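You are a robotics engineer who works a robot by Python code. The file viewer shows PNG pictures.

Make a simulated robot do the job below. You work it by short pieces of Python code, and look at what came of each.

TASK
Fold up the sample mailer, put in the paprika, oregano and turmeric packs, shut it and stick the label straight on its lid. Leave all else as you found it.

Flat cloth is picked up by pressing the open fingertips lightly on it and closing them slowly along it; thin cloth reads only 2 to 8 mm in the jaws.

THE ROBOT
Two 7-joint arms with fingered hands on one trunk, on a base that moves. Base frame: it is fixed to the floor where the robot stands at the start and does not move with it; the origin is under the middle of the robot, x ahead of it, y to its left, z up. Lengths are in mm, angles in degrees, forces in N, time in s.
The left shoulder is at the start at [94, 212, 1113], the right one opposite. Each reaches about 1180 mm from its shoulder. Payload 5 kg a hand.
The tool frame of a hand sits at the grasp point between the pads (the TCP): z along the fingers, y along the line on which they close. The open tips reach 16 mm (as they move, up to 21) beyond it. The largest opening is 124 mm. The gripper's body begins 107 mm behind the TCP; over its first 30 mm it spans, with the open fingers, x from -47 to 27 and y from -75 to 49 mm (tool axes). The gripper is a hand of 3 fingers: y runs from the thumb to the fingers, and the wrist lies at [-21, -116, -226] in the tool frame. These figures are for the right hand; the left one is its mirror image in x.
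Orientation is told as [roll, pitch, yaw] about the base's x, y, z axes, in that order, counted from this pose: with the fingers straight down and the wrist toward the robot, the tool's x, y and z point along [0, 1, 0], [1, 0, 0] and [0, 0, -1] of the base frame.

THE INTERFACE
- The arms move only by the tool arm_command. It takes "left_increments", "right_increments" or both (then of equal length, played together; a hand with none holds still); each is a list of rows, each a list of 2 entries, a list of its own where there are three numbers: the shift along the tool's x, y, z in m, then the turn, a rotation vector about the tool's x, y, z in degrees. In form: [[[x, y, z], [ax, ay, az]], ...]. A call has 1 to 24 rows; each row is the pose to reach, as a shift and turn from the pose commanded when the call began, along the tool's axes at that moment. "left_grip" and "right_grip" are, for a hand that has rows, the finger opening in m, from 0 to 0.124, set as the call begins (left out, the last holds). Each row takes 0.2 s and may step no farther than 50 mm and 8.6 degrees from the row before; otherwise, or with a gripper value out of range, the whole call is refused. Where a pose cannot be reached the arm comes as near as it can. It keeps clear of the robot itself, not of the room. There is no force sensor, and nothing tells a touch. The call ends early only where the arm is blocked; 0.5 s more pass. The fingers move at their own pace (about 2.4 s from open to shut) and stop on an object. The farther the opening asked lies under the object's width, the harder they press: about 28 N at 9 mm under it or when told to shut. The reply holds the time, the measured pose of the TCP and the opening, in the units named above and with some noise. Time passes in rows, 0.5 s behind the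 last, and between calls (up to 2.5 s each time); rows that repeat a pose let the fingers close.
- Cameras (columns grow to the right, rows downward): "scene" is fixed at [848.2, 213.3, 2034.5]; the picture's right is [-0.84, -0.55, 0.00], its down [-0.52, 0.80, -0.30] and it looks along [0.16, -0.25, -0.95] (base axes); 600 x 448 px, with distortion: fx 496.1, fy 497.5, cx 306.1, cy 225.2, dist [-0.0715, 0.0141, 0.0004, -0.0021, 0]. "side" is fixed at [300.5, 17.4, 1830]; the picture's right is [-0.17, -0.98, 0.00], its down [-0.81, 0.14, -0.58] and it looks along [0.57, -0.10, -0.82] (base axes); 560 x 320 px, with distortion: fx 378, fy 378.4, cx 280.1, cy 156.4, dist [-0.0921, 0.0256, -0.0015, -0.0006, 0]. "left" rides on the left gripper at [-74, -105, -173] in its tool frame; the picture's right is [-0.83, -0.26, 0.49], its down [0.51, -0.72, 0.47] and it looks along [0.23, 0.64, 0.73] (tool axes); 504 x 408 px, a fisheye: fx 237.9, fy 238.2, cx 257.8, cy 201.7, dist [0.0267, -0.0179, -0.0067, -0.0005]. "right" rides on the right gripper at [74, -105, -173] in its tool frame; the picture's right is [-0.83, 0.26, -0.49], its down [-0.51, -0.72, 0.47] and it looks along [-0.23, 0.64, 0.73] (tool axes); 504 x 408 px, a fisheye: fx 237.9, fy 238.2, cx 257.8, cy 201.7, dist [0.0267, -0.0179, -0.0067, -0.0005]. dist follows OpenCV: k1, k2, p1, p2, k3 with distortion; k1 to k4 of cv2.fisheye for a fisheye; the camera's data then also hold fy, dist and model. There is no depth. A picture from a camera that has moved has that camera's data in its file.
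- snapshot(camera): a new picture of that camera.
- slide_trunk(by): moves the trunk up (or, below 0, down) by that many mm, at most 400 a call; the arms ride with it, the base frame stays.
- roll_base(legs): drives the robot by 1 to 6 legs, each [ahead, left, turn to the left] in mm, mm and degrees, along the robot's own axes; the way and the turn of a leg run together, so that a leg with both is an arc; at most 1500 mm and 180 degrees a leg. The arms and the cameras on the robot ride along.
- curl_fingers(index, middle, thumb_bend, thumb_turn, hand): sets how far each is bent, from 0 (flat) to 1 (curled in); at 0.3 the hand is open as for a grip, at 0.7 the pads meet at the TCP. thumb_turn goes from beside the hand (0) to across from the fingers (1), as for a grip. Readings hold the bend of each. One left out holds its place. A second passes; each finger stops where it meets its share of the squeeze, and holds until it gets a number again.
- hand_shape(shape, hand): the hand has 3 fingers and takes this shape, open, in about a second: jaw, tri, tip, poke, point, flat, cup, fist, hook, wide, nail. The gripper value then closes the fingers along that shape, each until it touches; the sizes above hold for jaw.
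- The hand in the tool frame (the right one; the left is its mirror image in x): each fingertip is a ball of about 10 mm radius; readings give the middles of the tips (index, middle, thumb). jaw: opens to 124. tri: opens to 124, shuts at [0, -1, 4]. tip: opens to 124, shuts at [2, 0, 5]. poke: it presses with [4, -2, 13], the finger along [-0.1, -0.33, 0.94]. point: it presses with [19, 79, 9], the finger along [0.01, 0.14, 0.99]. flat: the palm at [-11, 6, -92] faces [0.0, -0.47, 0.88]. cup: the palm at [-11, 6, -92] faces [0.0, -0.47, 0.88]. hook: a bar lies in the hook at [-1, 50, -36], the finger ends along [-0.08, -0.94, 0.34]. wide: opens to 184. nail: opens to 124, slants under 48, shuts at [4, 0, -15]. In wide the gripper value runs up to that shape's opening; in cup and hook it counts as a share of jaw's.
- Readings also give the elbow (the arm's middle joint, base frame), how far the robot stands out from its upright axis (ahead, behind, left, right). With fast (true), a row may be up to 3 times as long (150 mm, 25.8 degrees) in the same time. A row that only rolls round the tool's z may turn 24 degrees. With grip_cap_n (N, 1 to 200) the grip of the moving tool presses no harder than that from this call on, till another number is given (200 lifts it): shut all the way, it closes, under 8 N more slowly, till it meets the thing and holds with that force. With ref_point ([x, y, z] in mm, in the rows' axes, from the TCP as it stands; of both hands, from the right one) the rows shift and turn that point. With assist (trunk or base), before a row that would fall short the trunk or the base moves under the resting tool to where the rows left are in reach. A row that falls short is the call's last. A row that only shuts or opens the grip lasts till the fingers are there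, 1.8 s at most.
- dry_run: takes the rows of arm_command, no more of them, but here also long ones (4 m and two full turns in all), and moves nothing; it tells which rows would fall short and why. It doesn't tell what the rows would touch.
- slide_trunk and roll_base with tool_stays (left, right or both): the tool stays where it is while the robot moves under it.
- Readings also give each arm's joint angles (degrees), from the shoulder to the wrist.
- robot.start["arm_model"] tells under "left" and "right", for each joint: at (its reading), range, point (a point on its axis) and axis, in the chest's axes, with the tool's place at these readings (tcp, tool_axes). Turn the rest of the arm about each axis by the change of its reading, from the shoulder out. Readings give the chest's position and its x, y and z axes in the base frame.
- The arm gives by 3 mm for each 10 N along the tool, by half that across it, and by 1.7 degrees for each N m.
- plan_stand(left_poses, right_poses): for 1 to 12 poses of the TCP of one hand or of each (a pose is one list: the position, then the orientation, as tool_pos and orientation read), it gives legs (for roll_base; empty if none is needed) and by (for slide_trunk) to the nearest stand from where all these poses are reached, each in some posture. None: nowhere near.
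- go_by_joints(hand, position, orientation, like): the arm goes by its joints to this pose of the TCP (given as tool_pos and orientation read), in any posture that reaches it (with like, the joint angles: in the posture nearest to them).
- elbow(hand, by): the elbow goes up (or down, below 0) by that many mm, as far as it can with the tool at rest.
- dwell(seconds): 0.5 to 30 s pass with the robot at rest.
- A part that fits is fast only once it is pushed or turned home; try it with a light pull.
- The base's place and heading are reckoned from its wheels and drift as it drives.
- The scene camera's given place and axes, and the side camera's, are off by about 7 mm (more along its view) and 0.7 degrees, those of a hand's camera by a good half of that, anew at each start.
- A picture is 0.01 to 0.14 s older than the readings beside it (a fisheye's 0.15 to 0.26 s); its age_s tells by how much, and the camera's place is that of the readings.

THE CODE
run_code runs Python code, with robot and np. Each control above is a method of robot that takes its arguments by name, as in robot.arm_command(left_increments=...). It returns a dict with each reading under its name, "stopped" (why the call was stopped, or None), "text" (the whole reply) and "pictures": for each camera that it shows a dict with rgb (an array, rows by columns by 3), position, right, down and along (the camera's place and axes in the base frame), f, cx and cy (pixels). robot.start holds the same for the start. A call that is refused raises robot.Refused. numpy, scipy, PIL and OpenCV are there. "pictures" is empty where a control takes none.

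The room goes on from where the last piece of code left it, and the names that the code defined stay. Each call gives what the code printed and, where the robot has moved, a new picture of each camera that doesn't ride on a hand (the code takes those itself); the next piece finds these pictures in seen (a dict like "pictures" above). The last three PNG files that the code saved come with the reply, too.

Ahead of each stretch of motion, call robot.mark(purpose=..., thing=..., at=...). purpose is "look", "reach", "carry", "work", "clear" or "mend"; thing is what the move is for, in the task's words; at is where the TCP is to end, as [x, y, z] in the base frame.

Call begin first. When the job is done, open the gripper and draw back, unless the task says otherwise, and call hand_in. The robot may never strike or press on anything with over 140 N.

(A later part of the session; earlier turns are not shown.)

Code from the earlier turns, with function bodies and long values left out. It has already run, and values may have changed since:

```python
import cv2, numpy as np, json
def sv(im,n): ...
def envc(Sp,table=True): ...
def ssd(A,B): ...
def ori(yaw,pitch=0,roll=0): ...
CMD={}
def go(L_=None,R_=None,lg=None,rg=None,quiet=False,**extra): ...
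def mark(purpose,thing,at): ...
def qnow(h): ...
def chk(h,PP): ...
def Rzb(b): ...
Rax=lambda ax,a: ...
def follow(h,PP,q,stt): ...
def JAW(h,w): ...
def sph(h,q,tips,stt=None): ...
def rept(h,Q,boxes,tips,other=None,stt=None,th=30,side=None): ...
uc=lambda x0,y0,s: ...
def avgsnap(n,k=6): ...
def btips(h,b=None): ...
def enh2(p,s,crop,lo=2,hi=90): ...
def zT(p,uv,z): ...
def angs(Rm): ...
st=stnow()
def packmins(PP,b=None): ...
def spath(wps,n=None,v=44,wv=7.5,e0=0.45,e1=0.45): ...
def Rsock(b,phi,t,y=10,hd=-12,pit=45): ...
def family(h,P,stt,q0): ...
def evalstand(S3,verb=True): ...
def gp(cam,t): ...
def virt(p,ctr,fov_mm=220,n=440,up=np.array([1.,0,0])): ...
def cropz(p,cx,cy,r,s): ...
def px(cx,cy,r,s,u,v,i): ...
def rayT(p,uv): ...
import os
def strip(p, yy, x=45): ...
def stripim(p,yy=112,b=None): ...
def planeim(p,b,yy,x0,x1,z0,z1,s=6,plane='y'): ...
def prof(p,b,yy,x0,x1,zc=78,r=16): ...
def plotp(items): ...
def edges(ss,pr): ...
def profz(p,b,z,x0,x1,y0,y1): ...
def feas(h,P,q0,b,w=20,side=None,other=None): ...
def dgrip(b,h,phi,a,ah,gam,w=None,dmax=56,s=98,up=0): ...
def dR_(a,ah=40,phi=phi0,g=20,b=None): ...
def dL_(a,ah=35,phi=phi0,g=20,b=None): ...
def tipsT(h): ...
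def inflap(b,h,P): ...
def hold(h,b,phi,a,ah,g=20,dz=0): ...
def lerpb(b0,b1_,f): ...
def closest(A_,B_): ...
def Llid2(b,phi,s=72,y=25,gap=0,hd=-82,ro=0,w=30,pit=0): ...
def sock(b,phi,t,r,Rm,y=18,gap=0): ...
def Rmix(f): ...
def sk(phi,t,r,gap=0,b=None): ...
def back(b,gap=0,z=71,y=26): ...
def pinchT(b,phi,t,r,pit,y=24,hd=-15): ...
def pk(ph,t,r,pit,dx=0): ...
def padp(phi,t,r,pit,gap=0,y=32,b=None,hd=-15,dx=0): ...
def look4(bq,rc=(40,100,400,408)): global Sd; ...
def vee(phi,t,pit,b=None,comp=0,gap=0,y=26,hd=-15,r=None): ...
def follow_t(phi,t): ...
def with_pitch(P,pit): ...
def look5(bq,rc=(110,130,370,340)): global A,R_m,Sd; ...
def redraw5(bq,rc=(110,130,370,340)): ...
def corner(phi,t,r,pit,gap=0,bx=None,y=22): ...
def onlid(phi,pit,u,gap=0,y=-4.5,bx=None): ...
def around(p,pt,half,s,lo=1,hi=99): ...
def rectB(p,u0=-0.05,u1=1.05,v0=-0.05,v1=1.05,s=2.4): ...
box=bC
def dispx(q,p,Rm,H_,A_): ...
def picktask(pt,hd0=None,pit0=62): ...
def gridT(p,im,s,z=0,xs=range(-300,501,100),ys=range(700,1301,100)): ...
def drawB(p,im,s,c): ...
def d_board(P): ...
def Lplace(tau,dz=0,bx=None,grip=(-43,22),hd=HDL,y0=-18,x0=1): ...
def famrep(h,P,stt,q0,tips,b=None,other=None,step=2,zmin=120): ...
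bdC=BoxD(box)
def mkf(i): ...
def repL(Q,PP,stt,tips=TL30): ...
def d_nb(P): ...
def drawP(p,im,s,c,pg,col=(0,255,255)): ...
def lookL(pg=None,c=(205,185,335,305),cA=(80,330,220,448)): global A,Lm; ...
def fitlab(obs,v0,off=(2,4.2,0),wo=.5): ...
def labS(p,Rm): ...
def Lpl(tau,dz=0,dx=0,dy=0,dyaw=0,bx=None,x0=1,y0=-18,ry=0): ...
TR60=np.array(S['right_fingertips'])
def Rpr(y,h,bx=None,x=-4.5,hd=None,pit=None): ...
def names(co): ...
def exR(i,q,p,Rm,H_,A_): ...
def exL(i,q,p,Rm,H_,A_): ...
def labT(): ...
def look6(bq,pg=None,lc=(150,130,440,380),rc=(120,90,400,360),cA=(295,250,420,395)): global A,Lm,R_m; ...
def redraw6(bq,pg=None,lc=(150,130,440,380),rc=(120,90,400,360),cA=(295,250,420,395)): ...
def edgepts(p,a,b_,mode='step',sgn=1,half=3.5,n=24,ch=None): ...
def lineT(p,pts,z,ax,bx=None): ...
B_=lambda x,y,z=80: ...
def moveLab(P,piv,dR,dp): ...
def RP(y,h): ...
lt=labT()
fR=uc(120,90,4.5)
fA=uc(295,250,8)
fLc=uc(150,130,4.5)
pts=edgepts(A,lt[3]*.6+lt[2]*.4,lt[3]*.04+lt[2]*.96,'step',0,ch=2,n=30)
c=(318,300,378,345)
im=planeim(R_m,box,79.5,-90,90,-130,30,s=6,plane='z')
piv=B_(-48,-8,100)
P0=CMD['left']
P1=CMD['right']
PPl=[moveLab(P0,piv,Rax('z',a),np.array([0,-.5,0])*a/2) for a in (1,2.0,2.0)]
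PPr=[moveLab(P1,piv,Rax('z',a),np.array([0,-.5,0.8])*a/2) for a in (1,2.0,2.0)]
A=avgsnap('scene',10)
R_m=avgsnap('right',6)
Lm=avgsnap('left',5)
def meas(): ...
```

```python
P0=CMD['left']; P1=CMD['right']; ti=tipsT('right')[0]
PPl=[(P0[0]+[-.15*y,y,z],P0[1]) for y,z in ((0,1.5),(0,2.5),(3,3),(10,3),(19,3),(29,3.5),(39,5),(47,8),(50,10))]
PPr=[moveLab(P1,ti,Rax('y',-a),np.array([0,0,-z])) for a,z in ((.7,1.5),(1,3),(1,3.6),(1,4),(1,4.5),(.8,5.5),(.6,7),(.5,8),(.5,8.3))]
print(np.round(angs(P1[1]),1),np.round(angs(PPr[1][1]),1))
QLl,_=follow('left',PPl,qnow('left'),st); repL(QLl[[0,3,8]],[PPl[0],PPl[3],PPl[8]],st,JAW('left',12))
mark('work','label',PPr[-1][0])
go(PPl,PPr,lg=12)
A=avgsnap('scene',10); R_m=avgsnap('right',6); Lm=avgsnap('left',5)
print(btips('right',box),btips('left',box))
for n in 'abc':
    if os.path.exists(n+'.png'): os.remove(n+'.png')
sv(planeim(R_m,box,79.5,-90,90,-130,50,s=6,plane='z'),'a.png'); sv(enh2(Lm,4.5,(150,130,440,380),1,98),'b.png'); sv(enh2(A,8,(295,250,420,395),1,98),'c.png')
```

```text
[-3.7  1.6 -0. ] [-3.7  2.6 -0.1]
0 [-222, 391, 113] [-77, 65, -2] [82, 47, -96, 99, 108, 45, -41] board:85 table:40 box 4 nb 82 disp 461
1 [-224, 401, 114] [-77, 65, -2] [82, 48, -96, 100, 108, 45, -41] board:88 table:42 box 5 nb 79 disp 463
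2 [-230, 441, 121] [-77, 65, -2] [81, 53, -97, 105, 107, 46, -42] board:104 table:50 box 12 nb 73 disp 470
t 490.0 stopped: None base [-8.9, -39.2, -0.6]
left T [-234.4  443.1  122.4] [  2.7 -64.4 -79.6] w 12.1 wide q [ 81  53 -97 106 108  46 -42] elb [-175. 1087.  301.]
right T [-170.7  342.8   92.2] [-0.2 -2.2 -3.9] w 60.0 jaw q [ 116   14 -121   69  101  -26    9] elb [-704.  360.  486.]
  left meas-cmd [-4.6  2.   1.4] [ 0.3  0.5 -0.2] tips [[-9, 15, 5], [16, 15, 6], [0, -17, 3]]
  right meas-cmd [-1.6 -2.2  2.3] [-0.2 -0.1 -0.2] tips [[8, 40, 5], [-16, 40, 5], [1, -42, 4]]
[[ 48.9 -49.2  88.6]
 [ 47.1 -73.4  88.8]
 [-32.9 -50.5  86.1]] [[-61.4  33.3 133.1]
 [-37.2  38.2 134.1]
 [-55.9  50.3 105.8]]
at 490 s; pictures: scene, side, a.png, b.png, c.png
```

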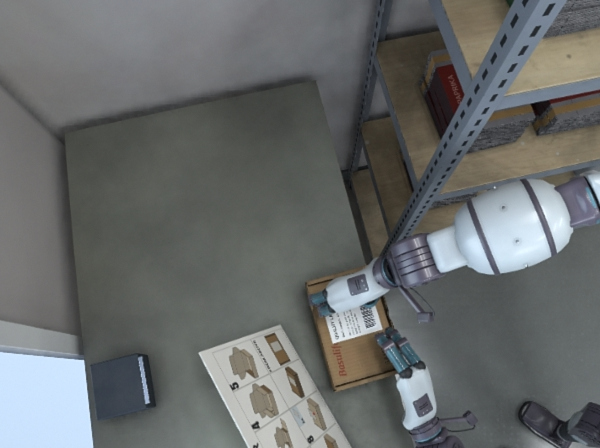

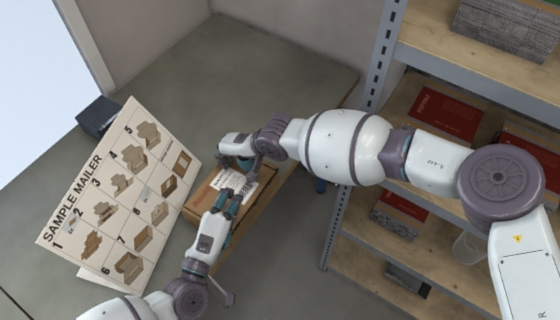

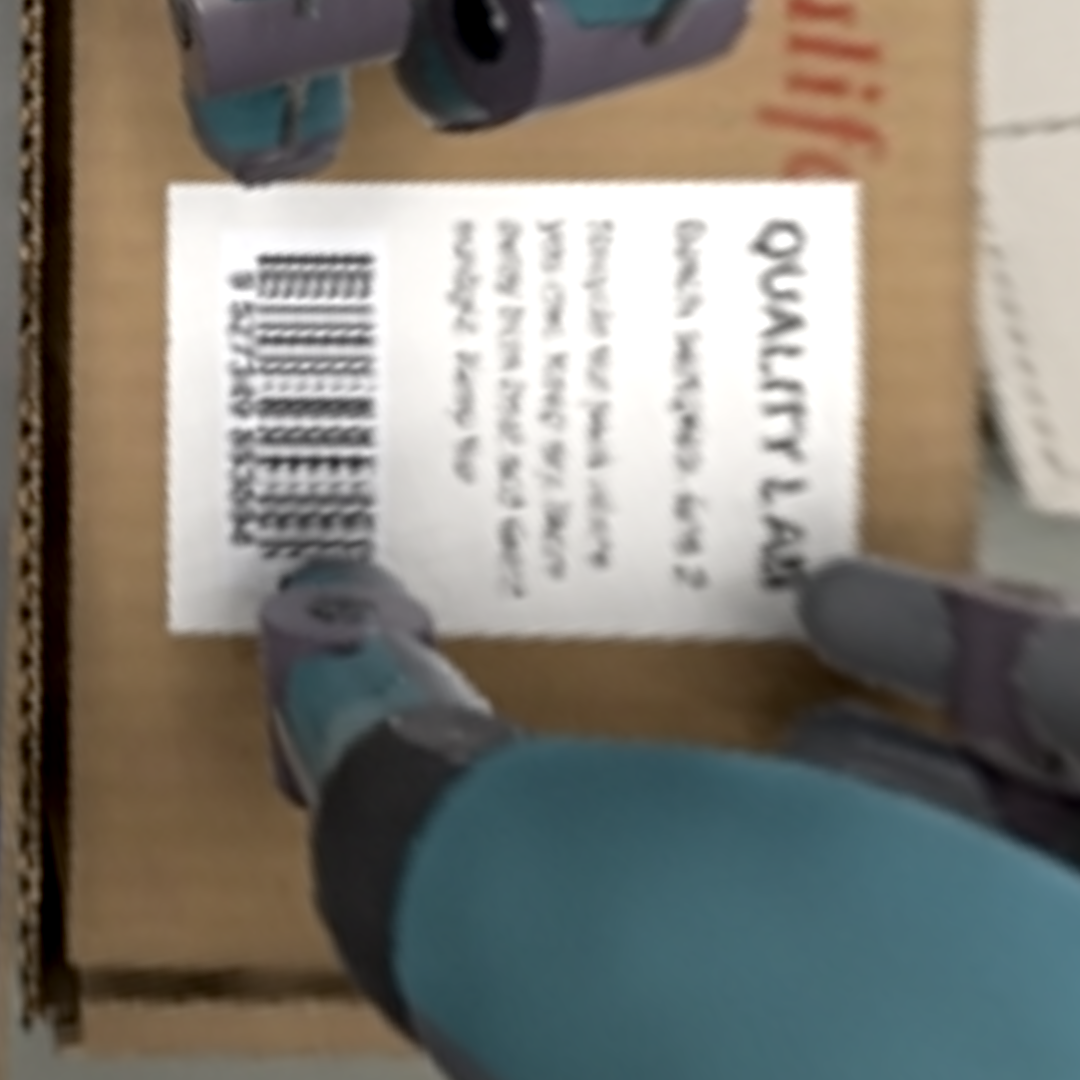

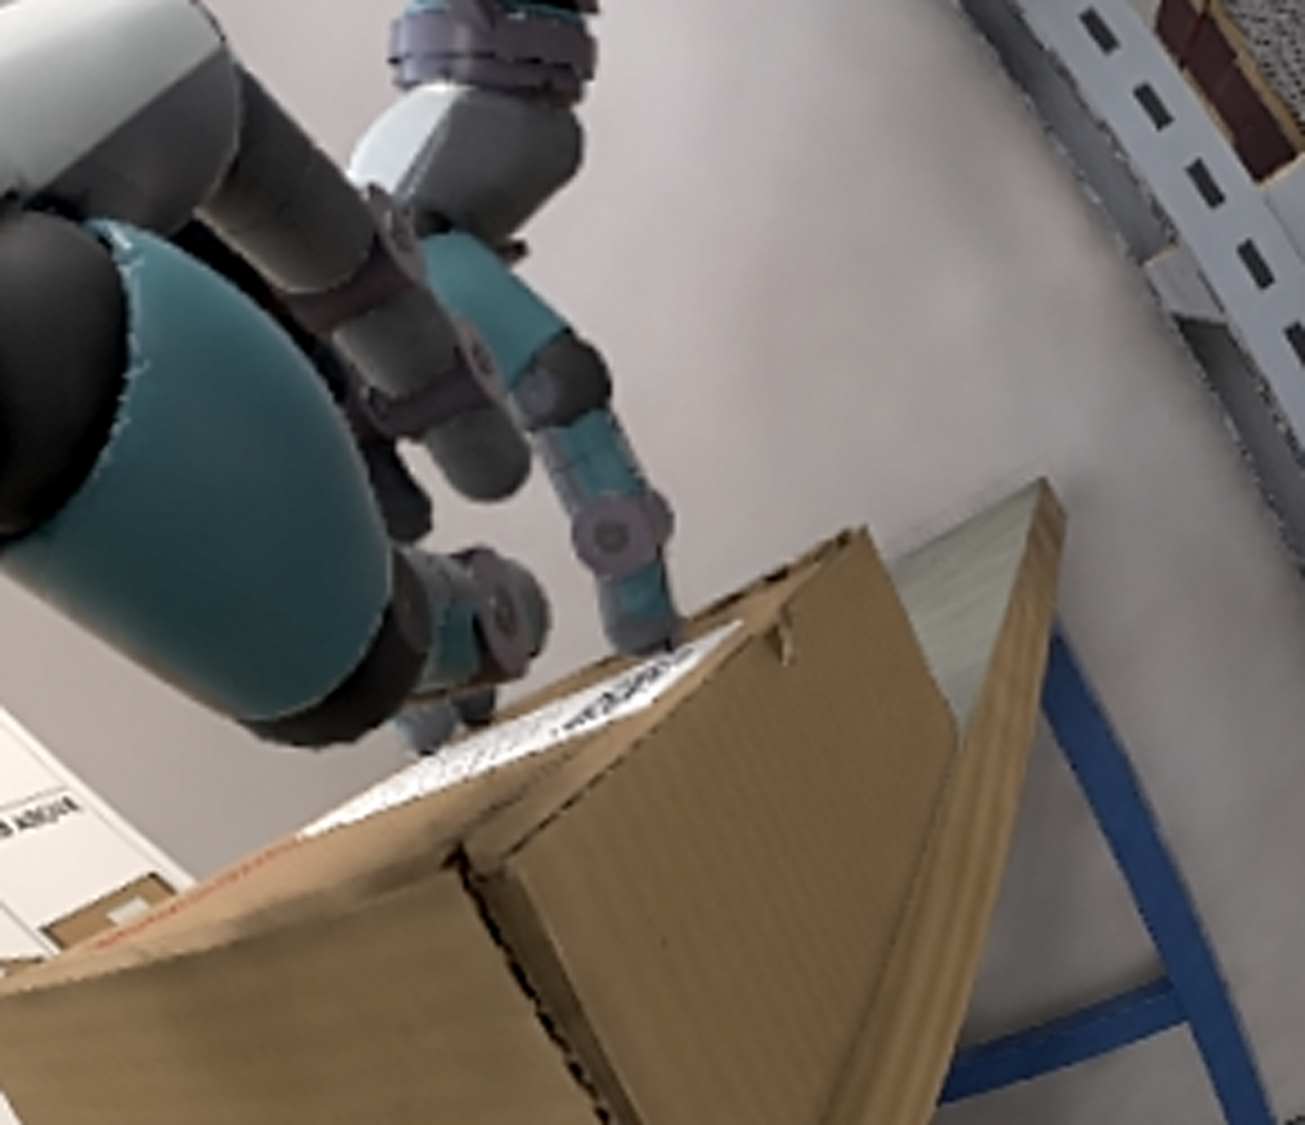

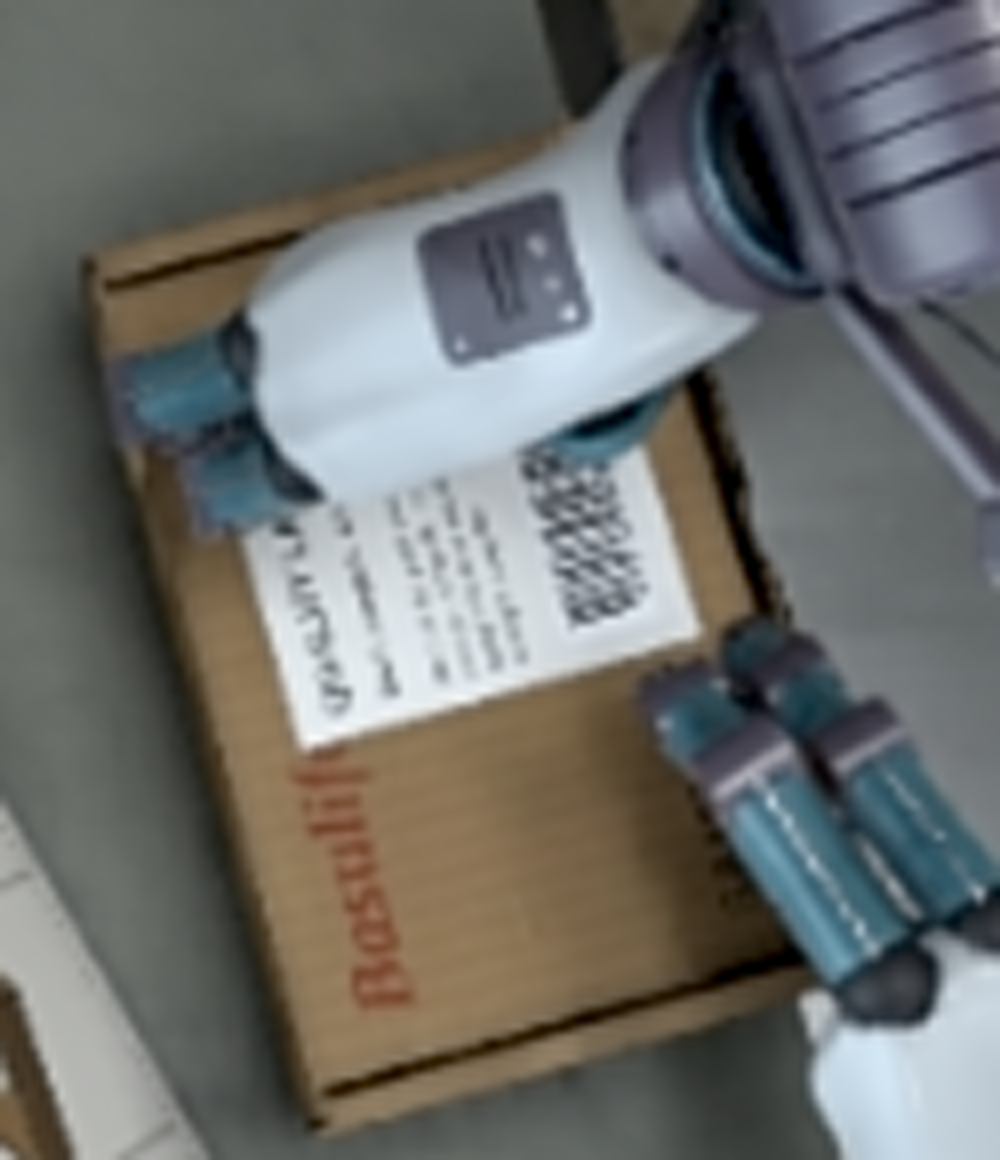

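```python
P0=CMD['left']; P1=CMD['right']
LH=(np.array([-275,560,205.]),ori(-70,48,0))
PPl=spath([P0,(P0[0]+[-12,50,25],ori(-75,60,0)),LH],n=7); 
Rq=ori(-4,2,0); z0=P1[0][2]
def rp(dx,dy,z): return (np.array([P1[0][0]+dx,P1[0][1]+dy,z]),Rq)
PPr=[rp(0,0,z0-1.5),rp(0,0,z0-2.3),rp(0,0,z0-2.3),rp(0,0,z0+5),rp(-1.5,14,z0+11),rp(-4.5,43,z0+11),rp(-6,56,z0+6),rp(-6,57,z0+.5),rp(-6,57,z0-2.3),rp(-6,57,z0-2.5),rp(-6,57,z0-2.5)]
PPl+=[PPl[-1]]*(len(PPr)-len(PPl))
QLl,e1_=follow('left',PPl,qnow('left'),st); QRr,e2_=follow('right',PPr,qnow('right'),st); print(e1_,e2_,chk('left',PPl),chk('right',PPr))
repL(QLl[:7],PPl[:7],st,JAW('left',60)); cl=[closest(sph('right',a,TR60),sph('left',b_,JAW('left',60)))[0] for a,b_ in zip(QRr,QLl)]; print(cl)
print([round(bdC.d(sph('left',q,JAW('left',min(60,12+10.4*(i+2.4))))).min()) for i,q in enumerate([qnow('left')]+list(QLl[:4]))])
```

```text
0.24070711909742265 0.21224403412584686 (28, np.float64(3.8)) (29, np.float64(0.3))
0 [-232, 453, 126] [-76, 64, -1] [81, 54, -97, 108, 110, 46, -44] board:113 table:60 box -1 nb 73 disp 474
1 [-237, 473, 135] [-76, 62, -1] [82, 57, -97, 112, 114, 45, -48] table:80 box 10 nb 78 disp 479
2 [-243, 496, 149] [-75, 59, 0] [83, 60, -97, 117, 120, 45, -53] table:103 box 24 nb 91 disp 488
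3 [-252, 518, 165] [-73, 56, 0] [85, 63, -98, 122, 129, 45, -60]  box 44 nb 111 disp 499
4 [-261, 537, 181] [-72, 52, 0] [88, 66, -99, 128, 139, 45, -67]  box 71 nb 133 disp 513
5 [-270, 552, 196] [-71, 50, 0] [91, 68, -99, 132, 146, 47, -73]  box 94 nb 153 disp 526
6 [-275, 560, 205] [-70, 48, 0] [92, 68, -100, 134, 151, 48, -76]  box 107 nb 165 disp 534
[47, 45, 47, 56, 52, 31, 21, 19, 19, 19, 19]
[4, 5, 11, 24, 44]
at 490 s; pictures: none, as the robot has not moved
```

```python
LH=(np.array([-258,548,160.]),ori(-78,56,0))
PPl=[(P0[0]+[-3,10,11],P0[1])]; PPl+=spath([PPl[0],LH],n=5,e0=1,e1=.45); PPl+=[PPl[-1]]*(len(PPr)-len(PPl))
QLl,e1_=follow('left',PPl,qnow('left'),st); print(e1_,chk('left',PPl)); repL(QLl[:6],PPl[:6],st,JAW('left',50))
cl=[closest(sph('right',a,TR60),sph('left',b_,JAW('left',50)))[0] for a,b_ in zip(QRr,QLl)]; print(cl); assert min(cl)>25
mark('work','label',PPr[-1][0])
go(PPl,PPr,lg=50)
A=avgsnap('scene',10); R_m=avgsnap('right',6); Lm=avgsnap('left',5)
print(btips('right',box))
for n in 'abc':
    if os.path.exists(n+'.png'): os.remove(n+'.png')
sv(planeim(R_m,box,79.5,-90,90,-70,130,s=5,plane='z'),'a.png'); sv(enh2(Lm,4.5,(150,130,440,380),1,98),'b.png'); sv(enh2(A,8,(295,250,420,395),1,98),'c.png')
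```

```text
0.2574296107735805 (24, np.float64(2.1))
0 [-233, 451, 132] [-77, 65, -2] [81, 54, -97, 108, 108, 46, -43] board:113 table:62 box 10 nb 74 disp 476
1 [-239, 474, 139] [-77, 63, -1] [82, 57, -97, 112, 111, 44, -46] table:78 box 17 nb 77 disp 482
2 [-245, 496, 145] [-77, 61, -1] [83, 60, -97, 115, 114, 43, -48] table:95 box 24 nb 85 disp 490
3 [-250, 519, 152] [-78, 59, 0] [83, 64, -98, 119, 116, 41, -50] table:110 box 34 nb 92 disp 498
4 [-255, 538, 157] [-78, 57, 0] [84, 66, -98, 122, 119, 40, -51] table:116 box 49 nb 98 disp 505
5 [-258, 548, 160] [-78, 56, 0] [85, 68, -99, 123, 120, 39, -52]  box 58 nb 102 disp 510
[44, 45, 53, 68, 71, 53, 40, 36, 35, 35, 35]
t 492.9 stopped: None base [-8.9, -39.2, -0.6]
left T [-261.7  549.4  160.8] [ -0.3 -55.8 -78.1] w 50.0 wide q [  86   68 -100  124  120   40  -52] elb [-176. 1189.  368.]
right T [-176.   399.6   92.7] [-0.1 -2.  -3.7] w 59.7 jaw q [ 119   13 -124   76   90  -25   24] elb [-699.  369.  512.]
  left meas-cmd [-3.7  1.4  0.8] [ 0.2  0.2 -0.3] tips [[-8, 35, 5], [15, 35, 5], [0, -36, 4]]
  right meas-cmd [-0.9 -2.3  5.3] [-0.1  0.   0.3] tips [[8, 40, 5], [-16, 40, 5], [-1, -39, 4]]
[[ 44.    7.8  89. ]
 [ 42.4 -16.3  89.1]
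 [-35.2   3.6  87.8]]
at 493 s; pictures: scene, side, a.png, b.png, c.png
```

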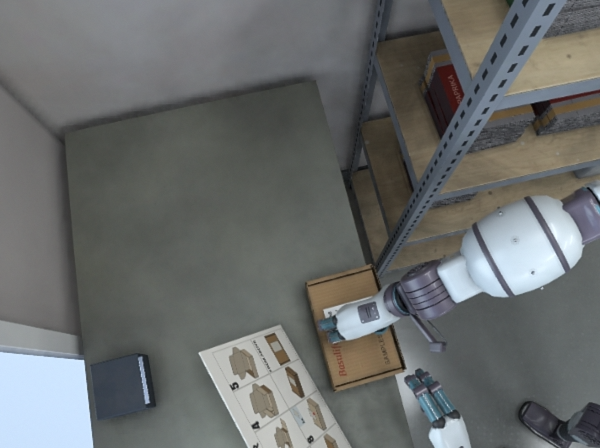

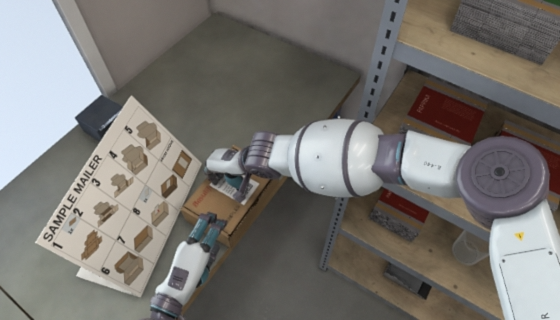

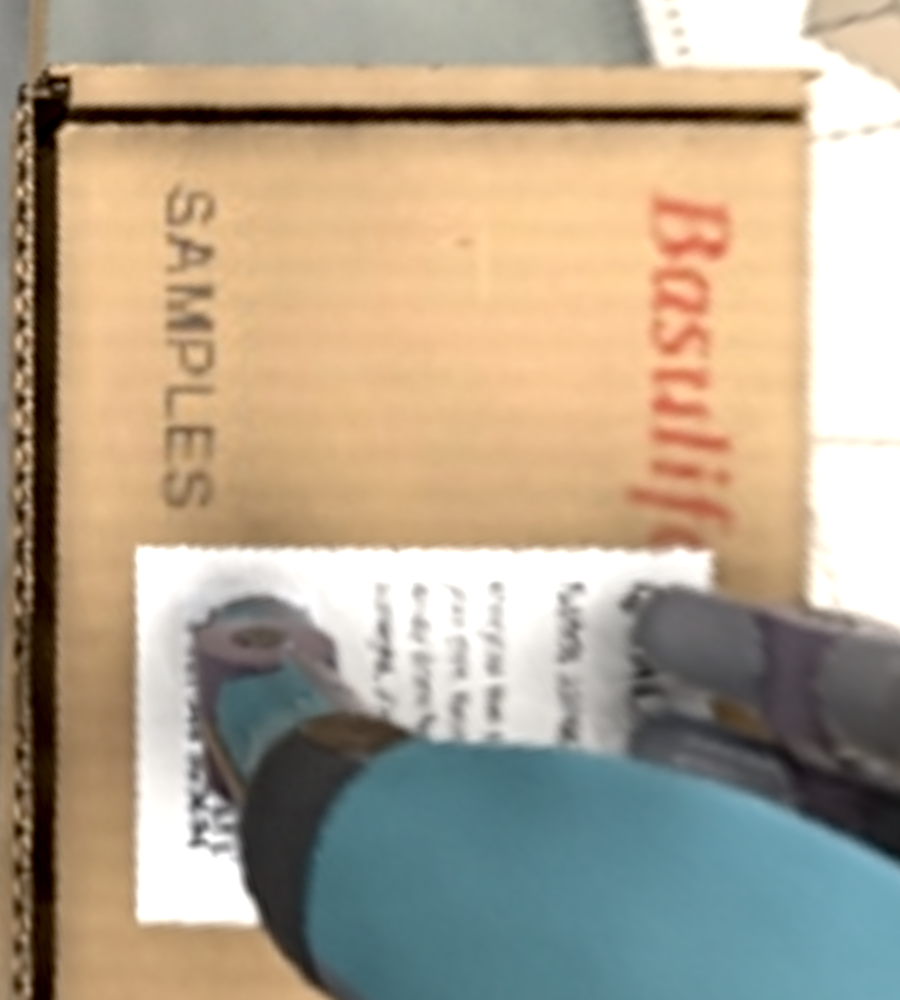

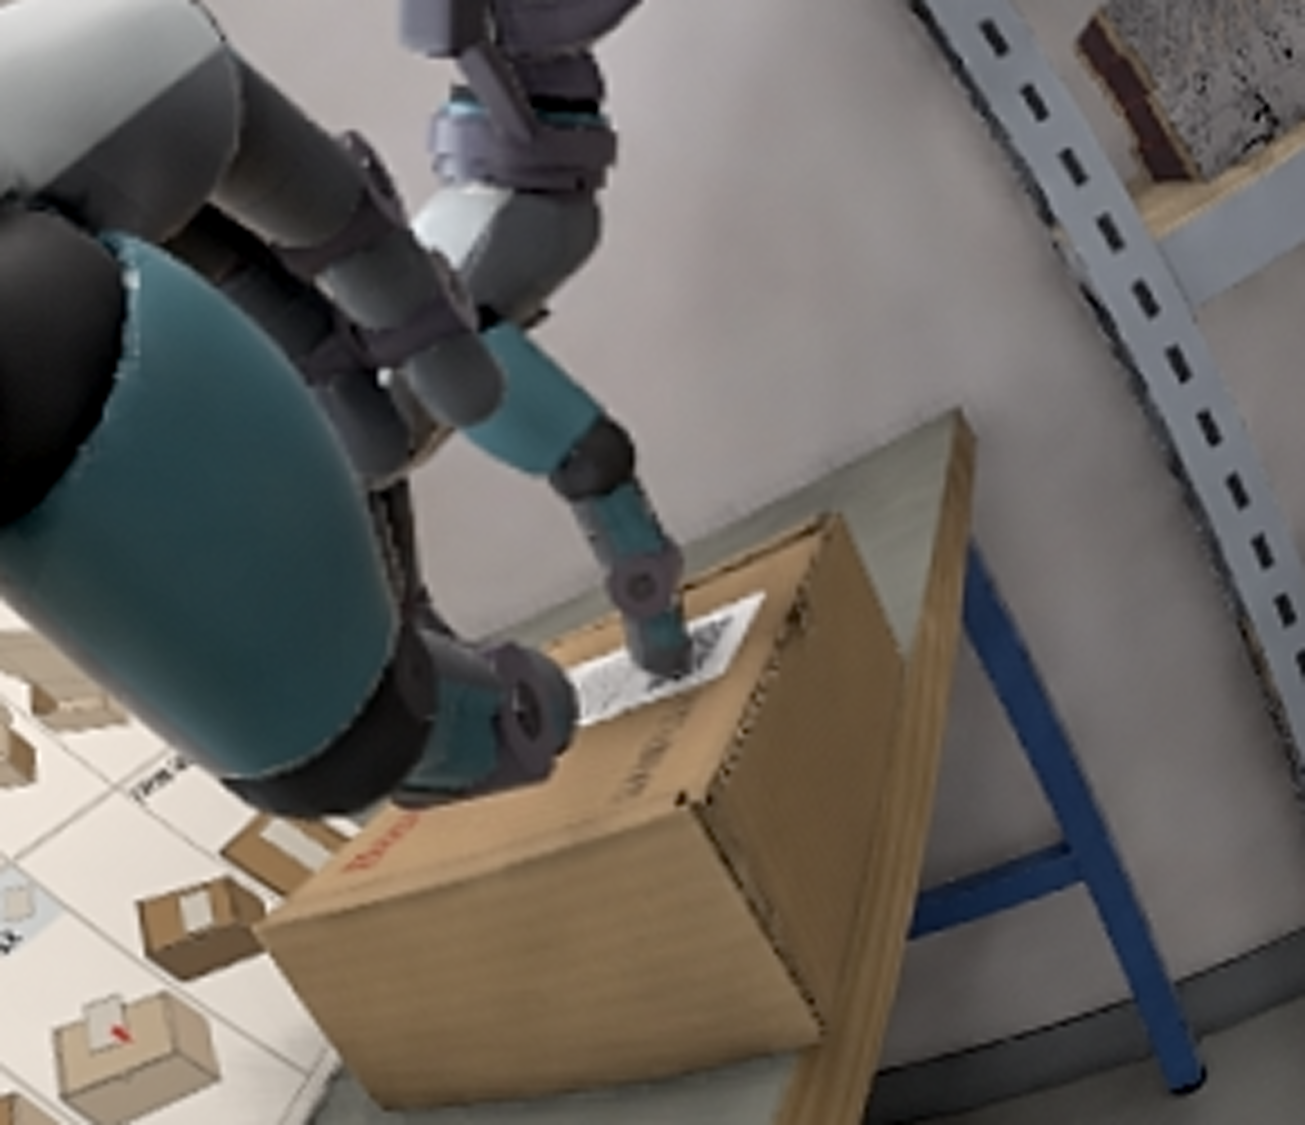

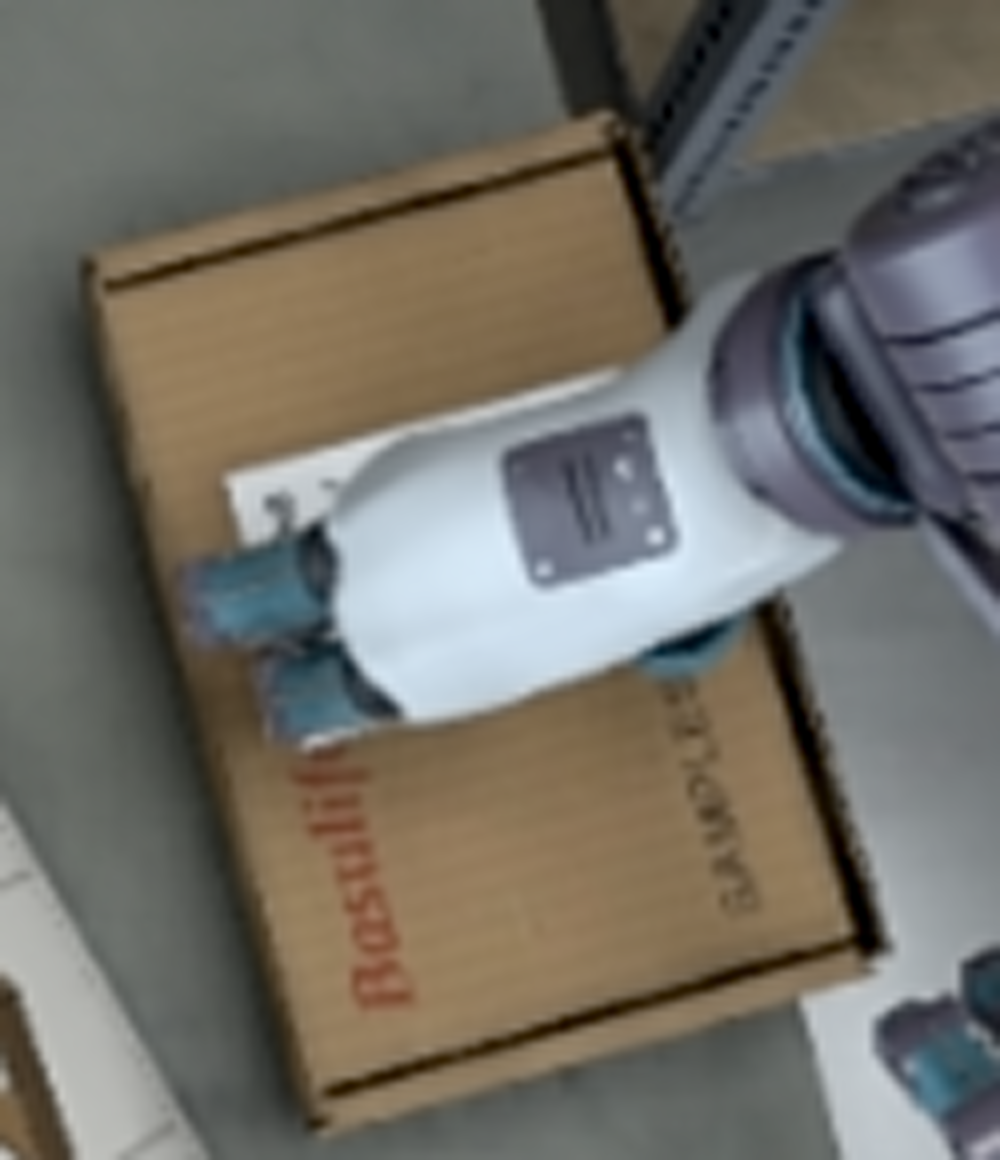

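```python
P1=CMD['right']; th=np.array([0,-41,3.5]); oR4=np.array([1.3,2.2,-.5])
def tp(x,y,z,pit): Rm=ori(-4,pit,0); return (B_(x,y,z)-Rm@th+oR4,Rm)
PPr=[(P1[0]+[0,0,8],P1[1]),tp(-26,-3,99,6),tp(-11,-14,98,10),tp(-8,-17,91,11),tp(-8,-17,85.5,11),tp(-8,-17,84,11),tp(-8,-17,84,11),tp(-4.5,-17,84.3,11),tp(-0.5,-17,84.5,11)]
Q,e=follow('right',PPr,qnow('right'),st); print(e,chk('right',PPr)); rept('right',Q[[1,3,8]],box,TR60,other=sph('left',qnow('left'),JAW('left',50)),th=15)
def labrel(A):
    a=lineT(A,edgepts(A,B_(-45,-54),B_(50,-54),'step',0,ch=2),80,'x'); return a
A0_=A
mark('work','label',PPr[-1][0])
go(None,PPr)
A=avgsnap('scene',10); R_m=avgsnap('right',6); Lm=avgsnap('left',5)
print(btips('right',box))
for n in 'abc':
    if os.path.exists(n+'.png'): os.remove(n+'.png')
sv(planeim(R_m,box,79.5,-90,90,-70,130,s=5,plane='z'),'a.png'); sv(enh2(Lm,4.5,(150,130,440,380),1,98),'b.png'); sv(enh2(A,8,(295,250,420,395),1,98),'c.png')
```

```text
0.23088067678244786 (18, np.float64(4.0))
0 [16, -4, 106] [119, 14, -124, 77, 86, -21, 28] oth:47 | lid:10#26
1 [33, -18, 102] [118, 14, -124, 75, 80, -16, 32] oth:49 | B:15#13 lid:2#26
2 [40, -18, 95] [117, 13, -124, 73, 82, -15, 31] oth:46 | B:8#13 lid:-5#26
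t 495.3 stopped: None base [-8.9, -39.2, -0.6]
left T [-260.4  548.8  162.1] [ -0.3 -55.8 -78.1] w 50.0 wide q [  86   68 -100  124  121   40  -52] elb [-177. 1193.  361.]
right T [-145.2  378.8  101. ] [ -0.2 -10.6  -4.1] w 63.1 jaw q [ 116   14 -120   74   81  -19   29] elb [-699.  363.  481.]
  left meas-cmd [-2.4  0.8  2.1] [ 0.2  0.2 -0.3] tips [[-8, 35, 5], [15, 35, 5], [0, -36, 4]]
  right meas-cmd [-6.3 -0.9  5.7] [-0.2  0.4 -0.1] tips [[8, 40, 5], [-16, 40, 5], [0, -44, 4]]
[[ 74.8 -13.5 103.3]
 [ 73.  -37.7 103.5]
 [ -8.3 -15.9  89. ]]
at 495 s; pictures: scene, side, a.png, b.png, c.png
```

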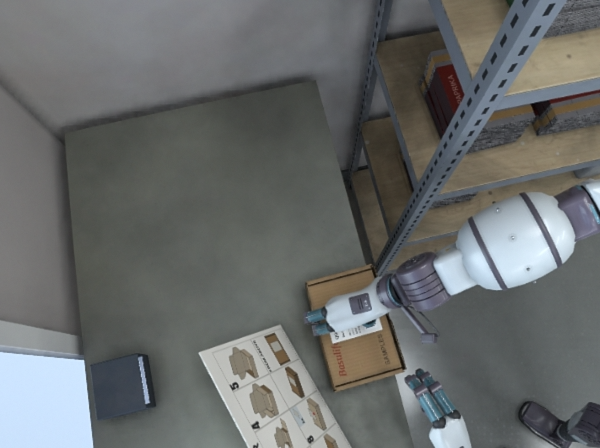

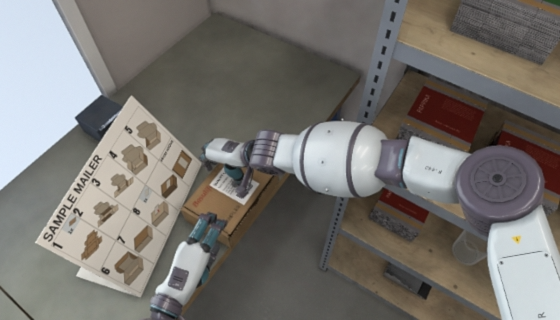

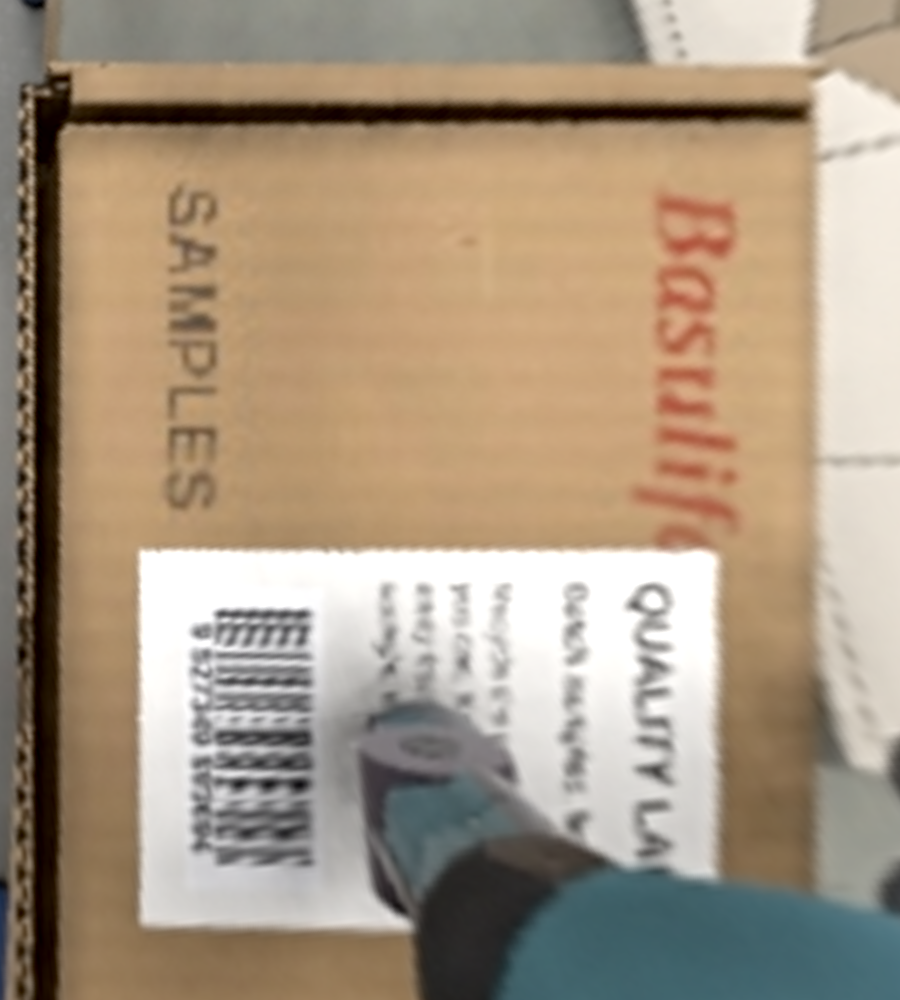

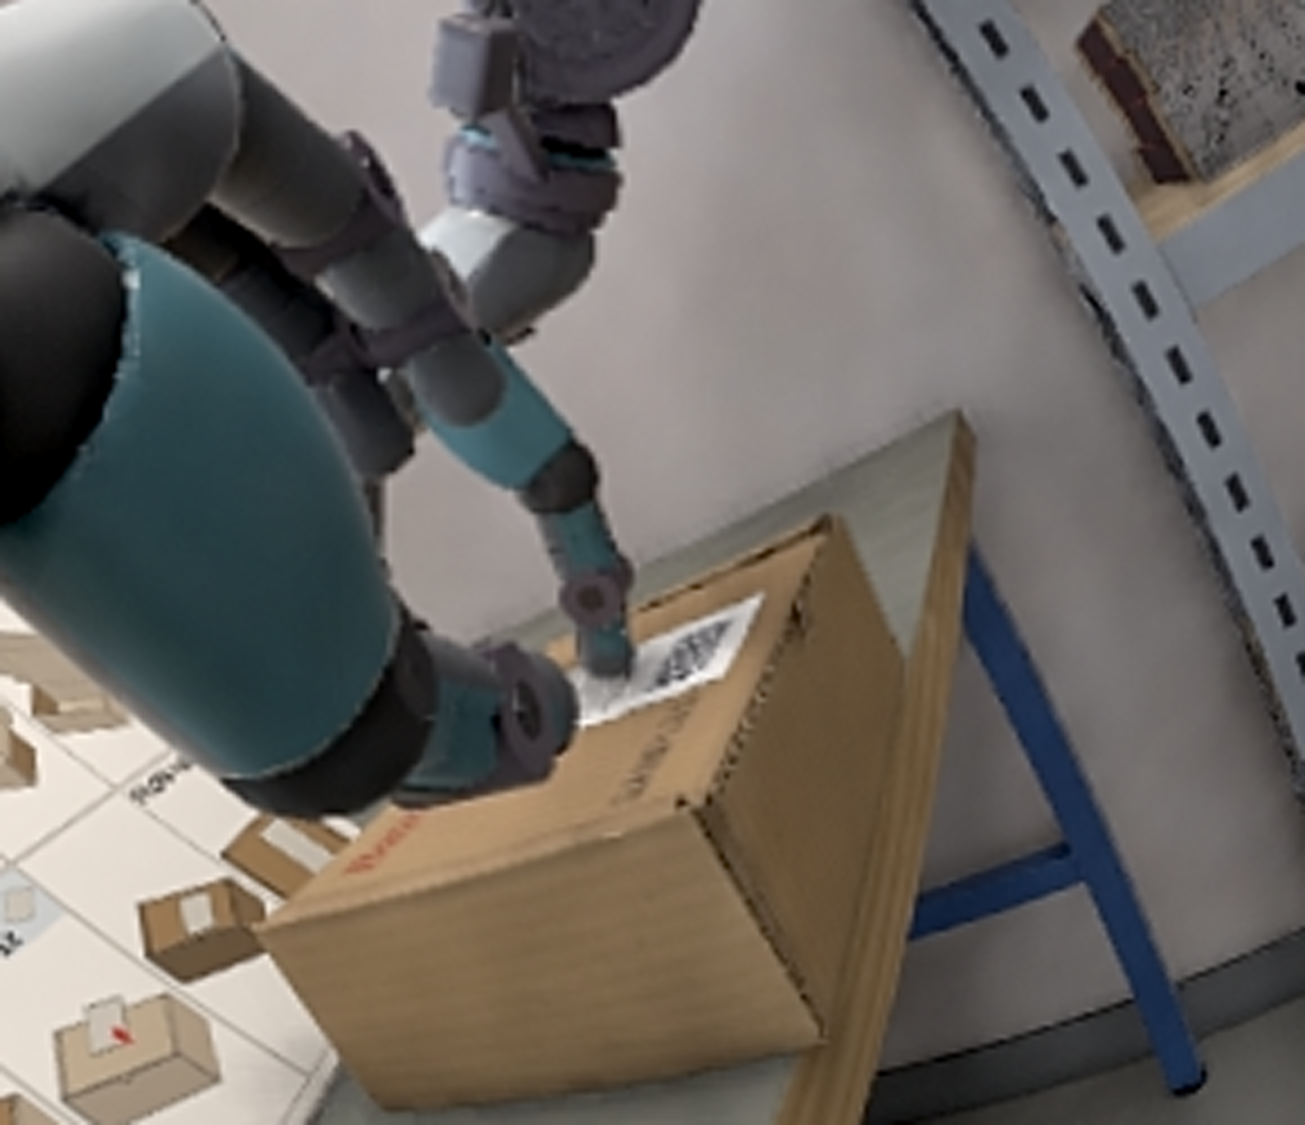

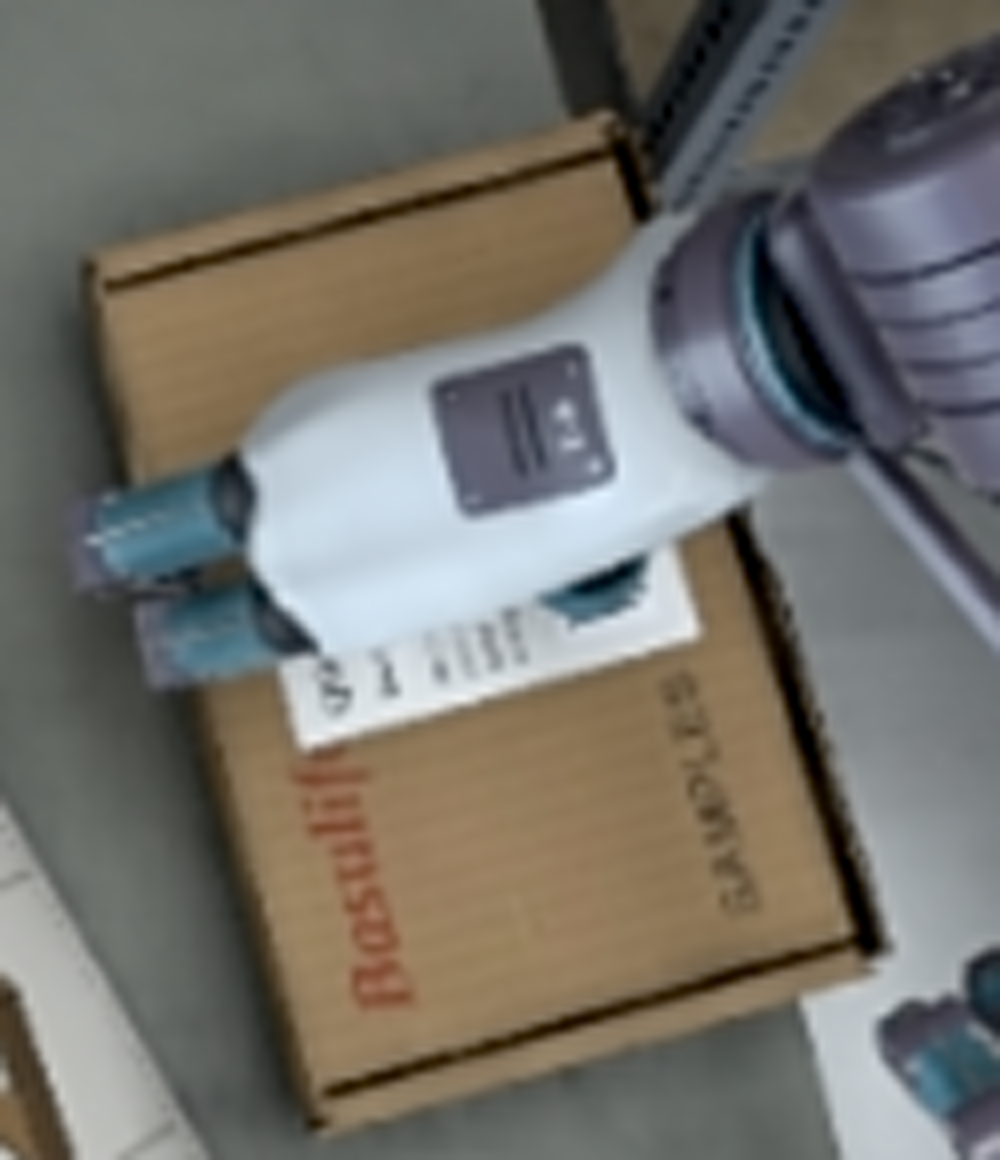

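```python
A1_=A
P1=CMD['right']; P0=CMD['left']
RH=(np.array([-285,370,235.]),ori(-14,24,0))
PPr=[(P1[0]+[.5,0,2],P1[1]),(P1[0]+[1,0,4],P1[1]),(P1[0]+[1,0,9],P1[1])]
PPr+=spath([PPr[-1],(P1[0]+[-25,-3,65],ori(-7,15,0)),RH],n=7,e0=.7)
LH2=(np.array([-262,545,265.]),ori(-82,38,0))
PPl=[P0]*2+spath([P0,LH2],n=6); PPl+=[PPl[-1]]*(len(PPr)-len(PPl))
QLl,e1_=follow('left',PPl,qnow('left'),st); QRr,e2_=follow('right',PPr,qnow('right'),st); print(e1_,e2_,chk('left',PPl),chk('right',PPr))
repL(QLl[2:8],PPl[2:8],st,JAW('left',80)); rept('right',QRr,box,TR60,other=[sph('left',q,JAW('left',80)) for q in QLl],th=15)
```

```text
0.19982266930531953 0.2847971044674866 (23, np.float64(4.1)) (35, np.float64(3.1))
0 [-258, 548, 170] [-78, 54, 0] [88, 68, -100, 125, 124, 38, -55] table:119 box 64 nb 118 disp 512
1 [-259, 547, 189] [-79, 51, 0] [92, 69, -100, 126, 134, 34, -61]  box 81 nb 144 disp 517
2 [-260, 546, 213] [-80, 47, 0] [98, 70, -102, 128, 147, 31, -69]  box 102 nb 177 disp 524
3 [-261, 546, 236] [-81, 43, 0] [107, 70, -106, 129, 161, 28, -79]  box 126 nb 212 disp 531
4 [-262, 545, 255] [-82, 40, 0] [132, 66, -130, 129, 162, 28, -70]  box 145 nb 263 disp 538
5 [-262, 545, 265] [-82, 38, 0] [141, 63, -140, 130, 162, 28, -65]  box 156 nb 291 disp 542
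0 [41, -18, 97] [115, 14, -120, 73, 80, -18, 29] oth:40 | B:10#13 lid:-3#26
1 [41, -18, 99] [115, 14, -120, 73, 81, -18, 29] oth:41 | B:12#13 lid:-1#26
2 [41, -18, 104] [116, 14, -120, 73, 81, -18, 29] oth:37 | lid:4#26
3 [33, -19, 127] [118, 16, -120, 77, 75, -18, 37] oth:35 | 
4 [18, -21, 157] [119, 20, -118, 82, 64, -20, 47] oth:34 | 
5 [-5, -22, 183] [119, 24, -114, 89, 54, -24, 55] oth:44 | 
6 [-33, -24, 204] [118, 29, -111, 95, 47, -28, 60] shelf:43 oth:65 | 
7 [-64, -25, 221] [117, 34, -108, 101, 41, -31, 64] shelf:32 | 
8 [-91, -26, 231] [117, 38, -106, 105, 37, -33, 66] shelf:25 | 
9 [-106, -27, 235] [116, 40, -106, 108, 35, -34, 68] shelf:22 |
at 495 s; pictures: none, as the robot has not moved
```

```python
RH=(np.array([-252,385,245.]),ori(-14,20,0))
PPr=[(P1[0]+[.5,0,2],P1[1]),(P1[0]+[1,0,4],P1[1]),(P1[0]+[1,0,9],P1[1])]
PPr+=spath([PPr[-1],(P1[0]+[-22,-1,70],ori(-7,14,0)),RH],n=7,e0=.7)
LH2=(np.array([-250,560,215.]),ori(-84,55,0))
PPl=[P0]*2+spath([P0,LH2],n=5); PPl+=[PPl[-1]]*(len(PPr)-len(PPl))
QLl,e1_=follow('left',PPl,qnow('left'),st); QRr,e2_=follow('right',PPr,qnow('right'),st); print(e1_,e2_,chk('left',PPl),chk('right',PPr))
repL(QLl[2:7],PPl[2:7],st,JAW('left',80)); OLs=[sph('left',q,JAW('left',80)) for q in QLl]; rept('right',QRr,box,TR60,other=OLs,th=15)
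mo_=min(ssd(sph('right',q,TR60),o) for q,o in zip(QRr,OLs)); ms_=min(envc(sph('right',q,TR60))['shelf'] for q in QRr); print(mo_,ms_)
if mo_>25 and ms_>35 and QLl[:,4].max()<158:
    mark('clear','label',RH[0]); go(PPl,PPr,lg=80)
    A=avgsnap('scene',12); R_m=avgsnap('right',6); Lm=avgsnap('left',5); Sd=avgsnap('side',10)
    for n in 'abc':
        if os.path.exists(n+'.png'): os.remove(n+'.png')
    sv(enh2(R_m,3.6,(60,130,400,408),1,98),'a.png'); sv(enh2(Lm,3.6,(150,130,480,408),1,98),'b.png'); sv(enh2(A,8,(295,250,420,395),1,98),'c.png')
```

```text
0.23338770241928264 0.19024914394334552 (16, np.float64(1.7)) (32, np.float64(2.5))
0 [-257, 550, 167] [-79, 56, 0] [86, 68, -100, 124, 120, 38, -51] table:115 box 62 nb 109 disp 511
1 [-255, 552, 180] [-80, 56, 0] [87, 69, -99, 124, 119, 36, -50]  box 73 nb 120 disp 513
2 [-253, 556, 195] [-82, 55, 0] [89, 71, -98, 125, 119, 32, -48]  box 87 nb 133 disp 517
3 [-251, 558, 208] [-83, 55, 0] [90, 72, -98, 125, 118, 30, -46]  box 99 nb 143 disp 520
4 [-250, 560, 215] [-84, 55, 0] [90, 73, -97, 125, 118, 28, -45]  box 105 nb 149 disp 522
0 [41, -18, 97] [115, 14, -120, 73, 80, -18, 29] oth:40 | B:10#13 lid:-3#26
1 [41, -18, 99] [115, 14, -120, 73, 81, -18, 29] oth:41 | B:12#13 lid:-1#26
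2 [41, -18, 104] [116, 14, -120, 73, 81, -18, 29] oth:42 | lid:4#26
3 [36, -19, 126] [117, 15, -120, 76, 77, -19, 35] oth:47 | 
4 [24, -19, 154] [119, 18, -119, 80, 70, -20, 42] oth:55 | 
5 [8, -18, 181] [120, 21, -117, 86, 62, -23, 50] oth:65 | 
6 [-13, -17, 205] [121, 25, -114, 91, 55, -27, 56]  | 
7 [-38, -15, 225] [121, 29, -112, 96, 49, -30, 61]  | 
8 [-60, -13, 239] [121, 32, -110, 101, 46, -33, 64] shelf:38 | 
9 [-73, -12, 245] [121, 34, -109, 103, 44, -34, 66] shelf:34 | 
40.290174906370936 34.40156769312708
at 495 s; pictures: none, as the robot has not moved
```

```python
RH=(np.array([-238,392,240.]),ori(-14,20,0))
PPr=PPr[:3]; PPr+=spath([PPr[-1],(P1[0]+[-20,0,70],ori(-7,14,0)),RH],n=7,e0=.7)
QRr,e2_=follow('right',PPr,qnow('right'),st)
mo_=min(ssd(sph('right',q,TR60),o) for q,o in zip(QRr,OLs)); ms_=min(envc(sph('right',q,TR60))['shelf'] for q in QRr); print(mo_,ms_,e2_)
assert mo_>25 and ms_>35
mark('clear','label',RH[0]); go(PPl,PPr,lg=80)
A=avgsnap('scene',12); R_m=avgsnap('right',6); Lm=avgsnap('left',5); Sd=avgsnap('side',10)
for n in 'abc':
    if os.path.exists(n+'.png'): os.remove(n+'.png')
sv(enh2(R_m,3.6,(60,130,400,408),1,98),'a.png'); sv(enh2(Lm,3.6,(150,130,480,408),1,98),'b.png'); sv(enh2(A,8,(295,250,420,395),1,98),'c.png')
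```

```text
40.290174906370936 37.43324292328623 0.18458346565745817
t 497.8 stopped: None base [-8.9, -39.2, -0.6]
left T [-252.3  560.9  216.9] [ -0.5 -54.9 -83.8] w 80.2 wide q [ 90  73 -96 125 118  28 -45] elb [-185. 1228.  396.]
right T [-242.4  389.9  239.8] [  0.3 -20.3 -14.2] w 59.8 jaw q [ 118   33 -107  102   43  -36   65] elb [-849.  309.  512.]
  left meas-cmd [-2.3  0.9  1.9] [ 0.1  0.3 -0.2] tips [[-8, 50, 5], [15, 49, 5], [0, -52, 4]]
  right meas-cmd [-4.4 -2.1 -0.2] [ 0.2 -0.4 -0.1] tips [[8, 40, 5], [-16, 40, 5], [0, -41, 4]]
at 498 s; pictures: scene, side, a.png, b.png, c.png
```

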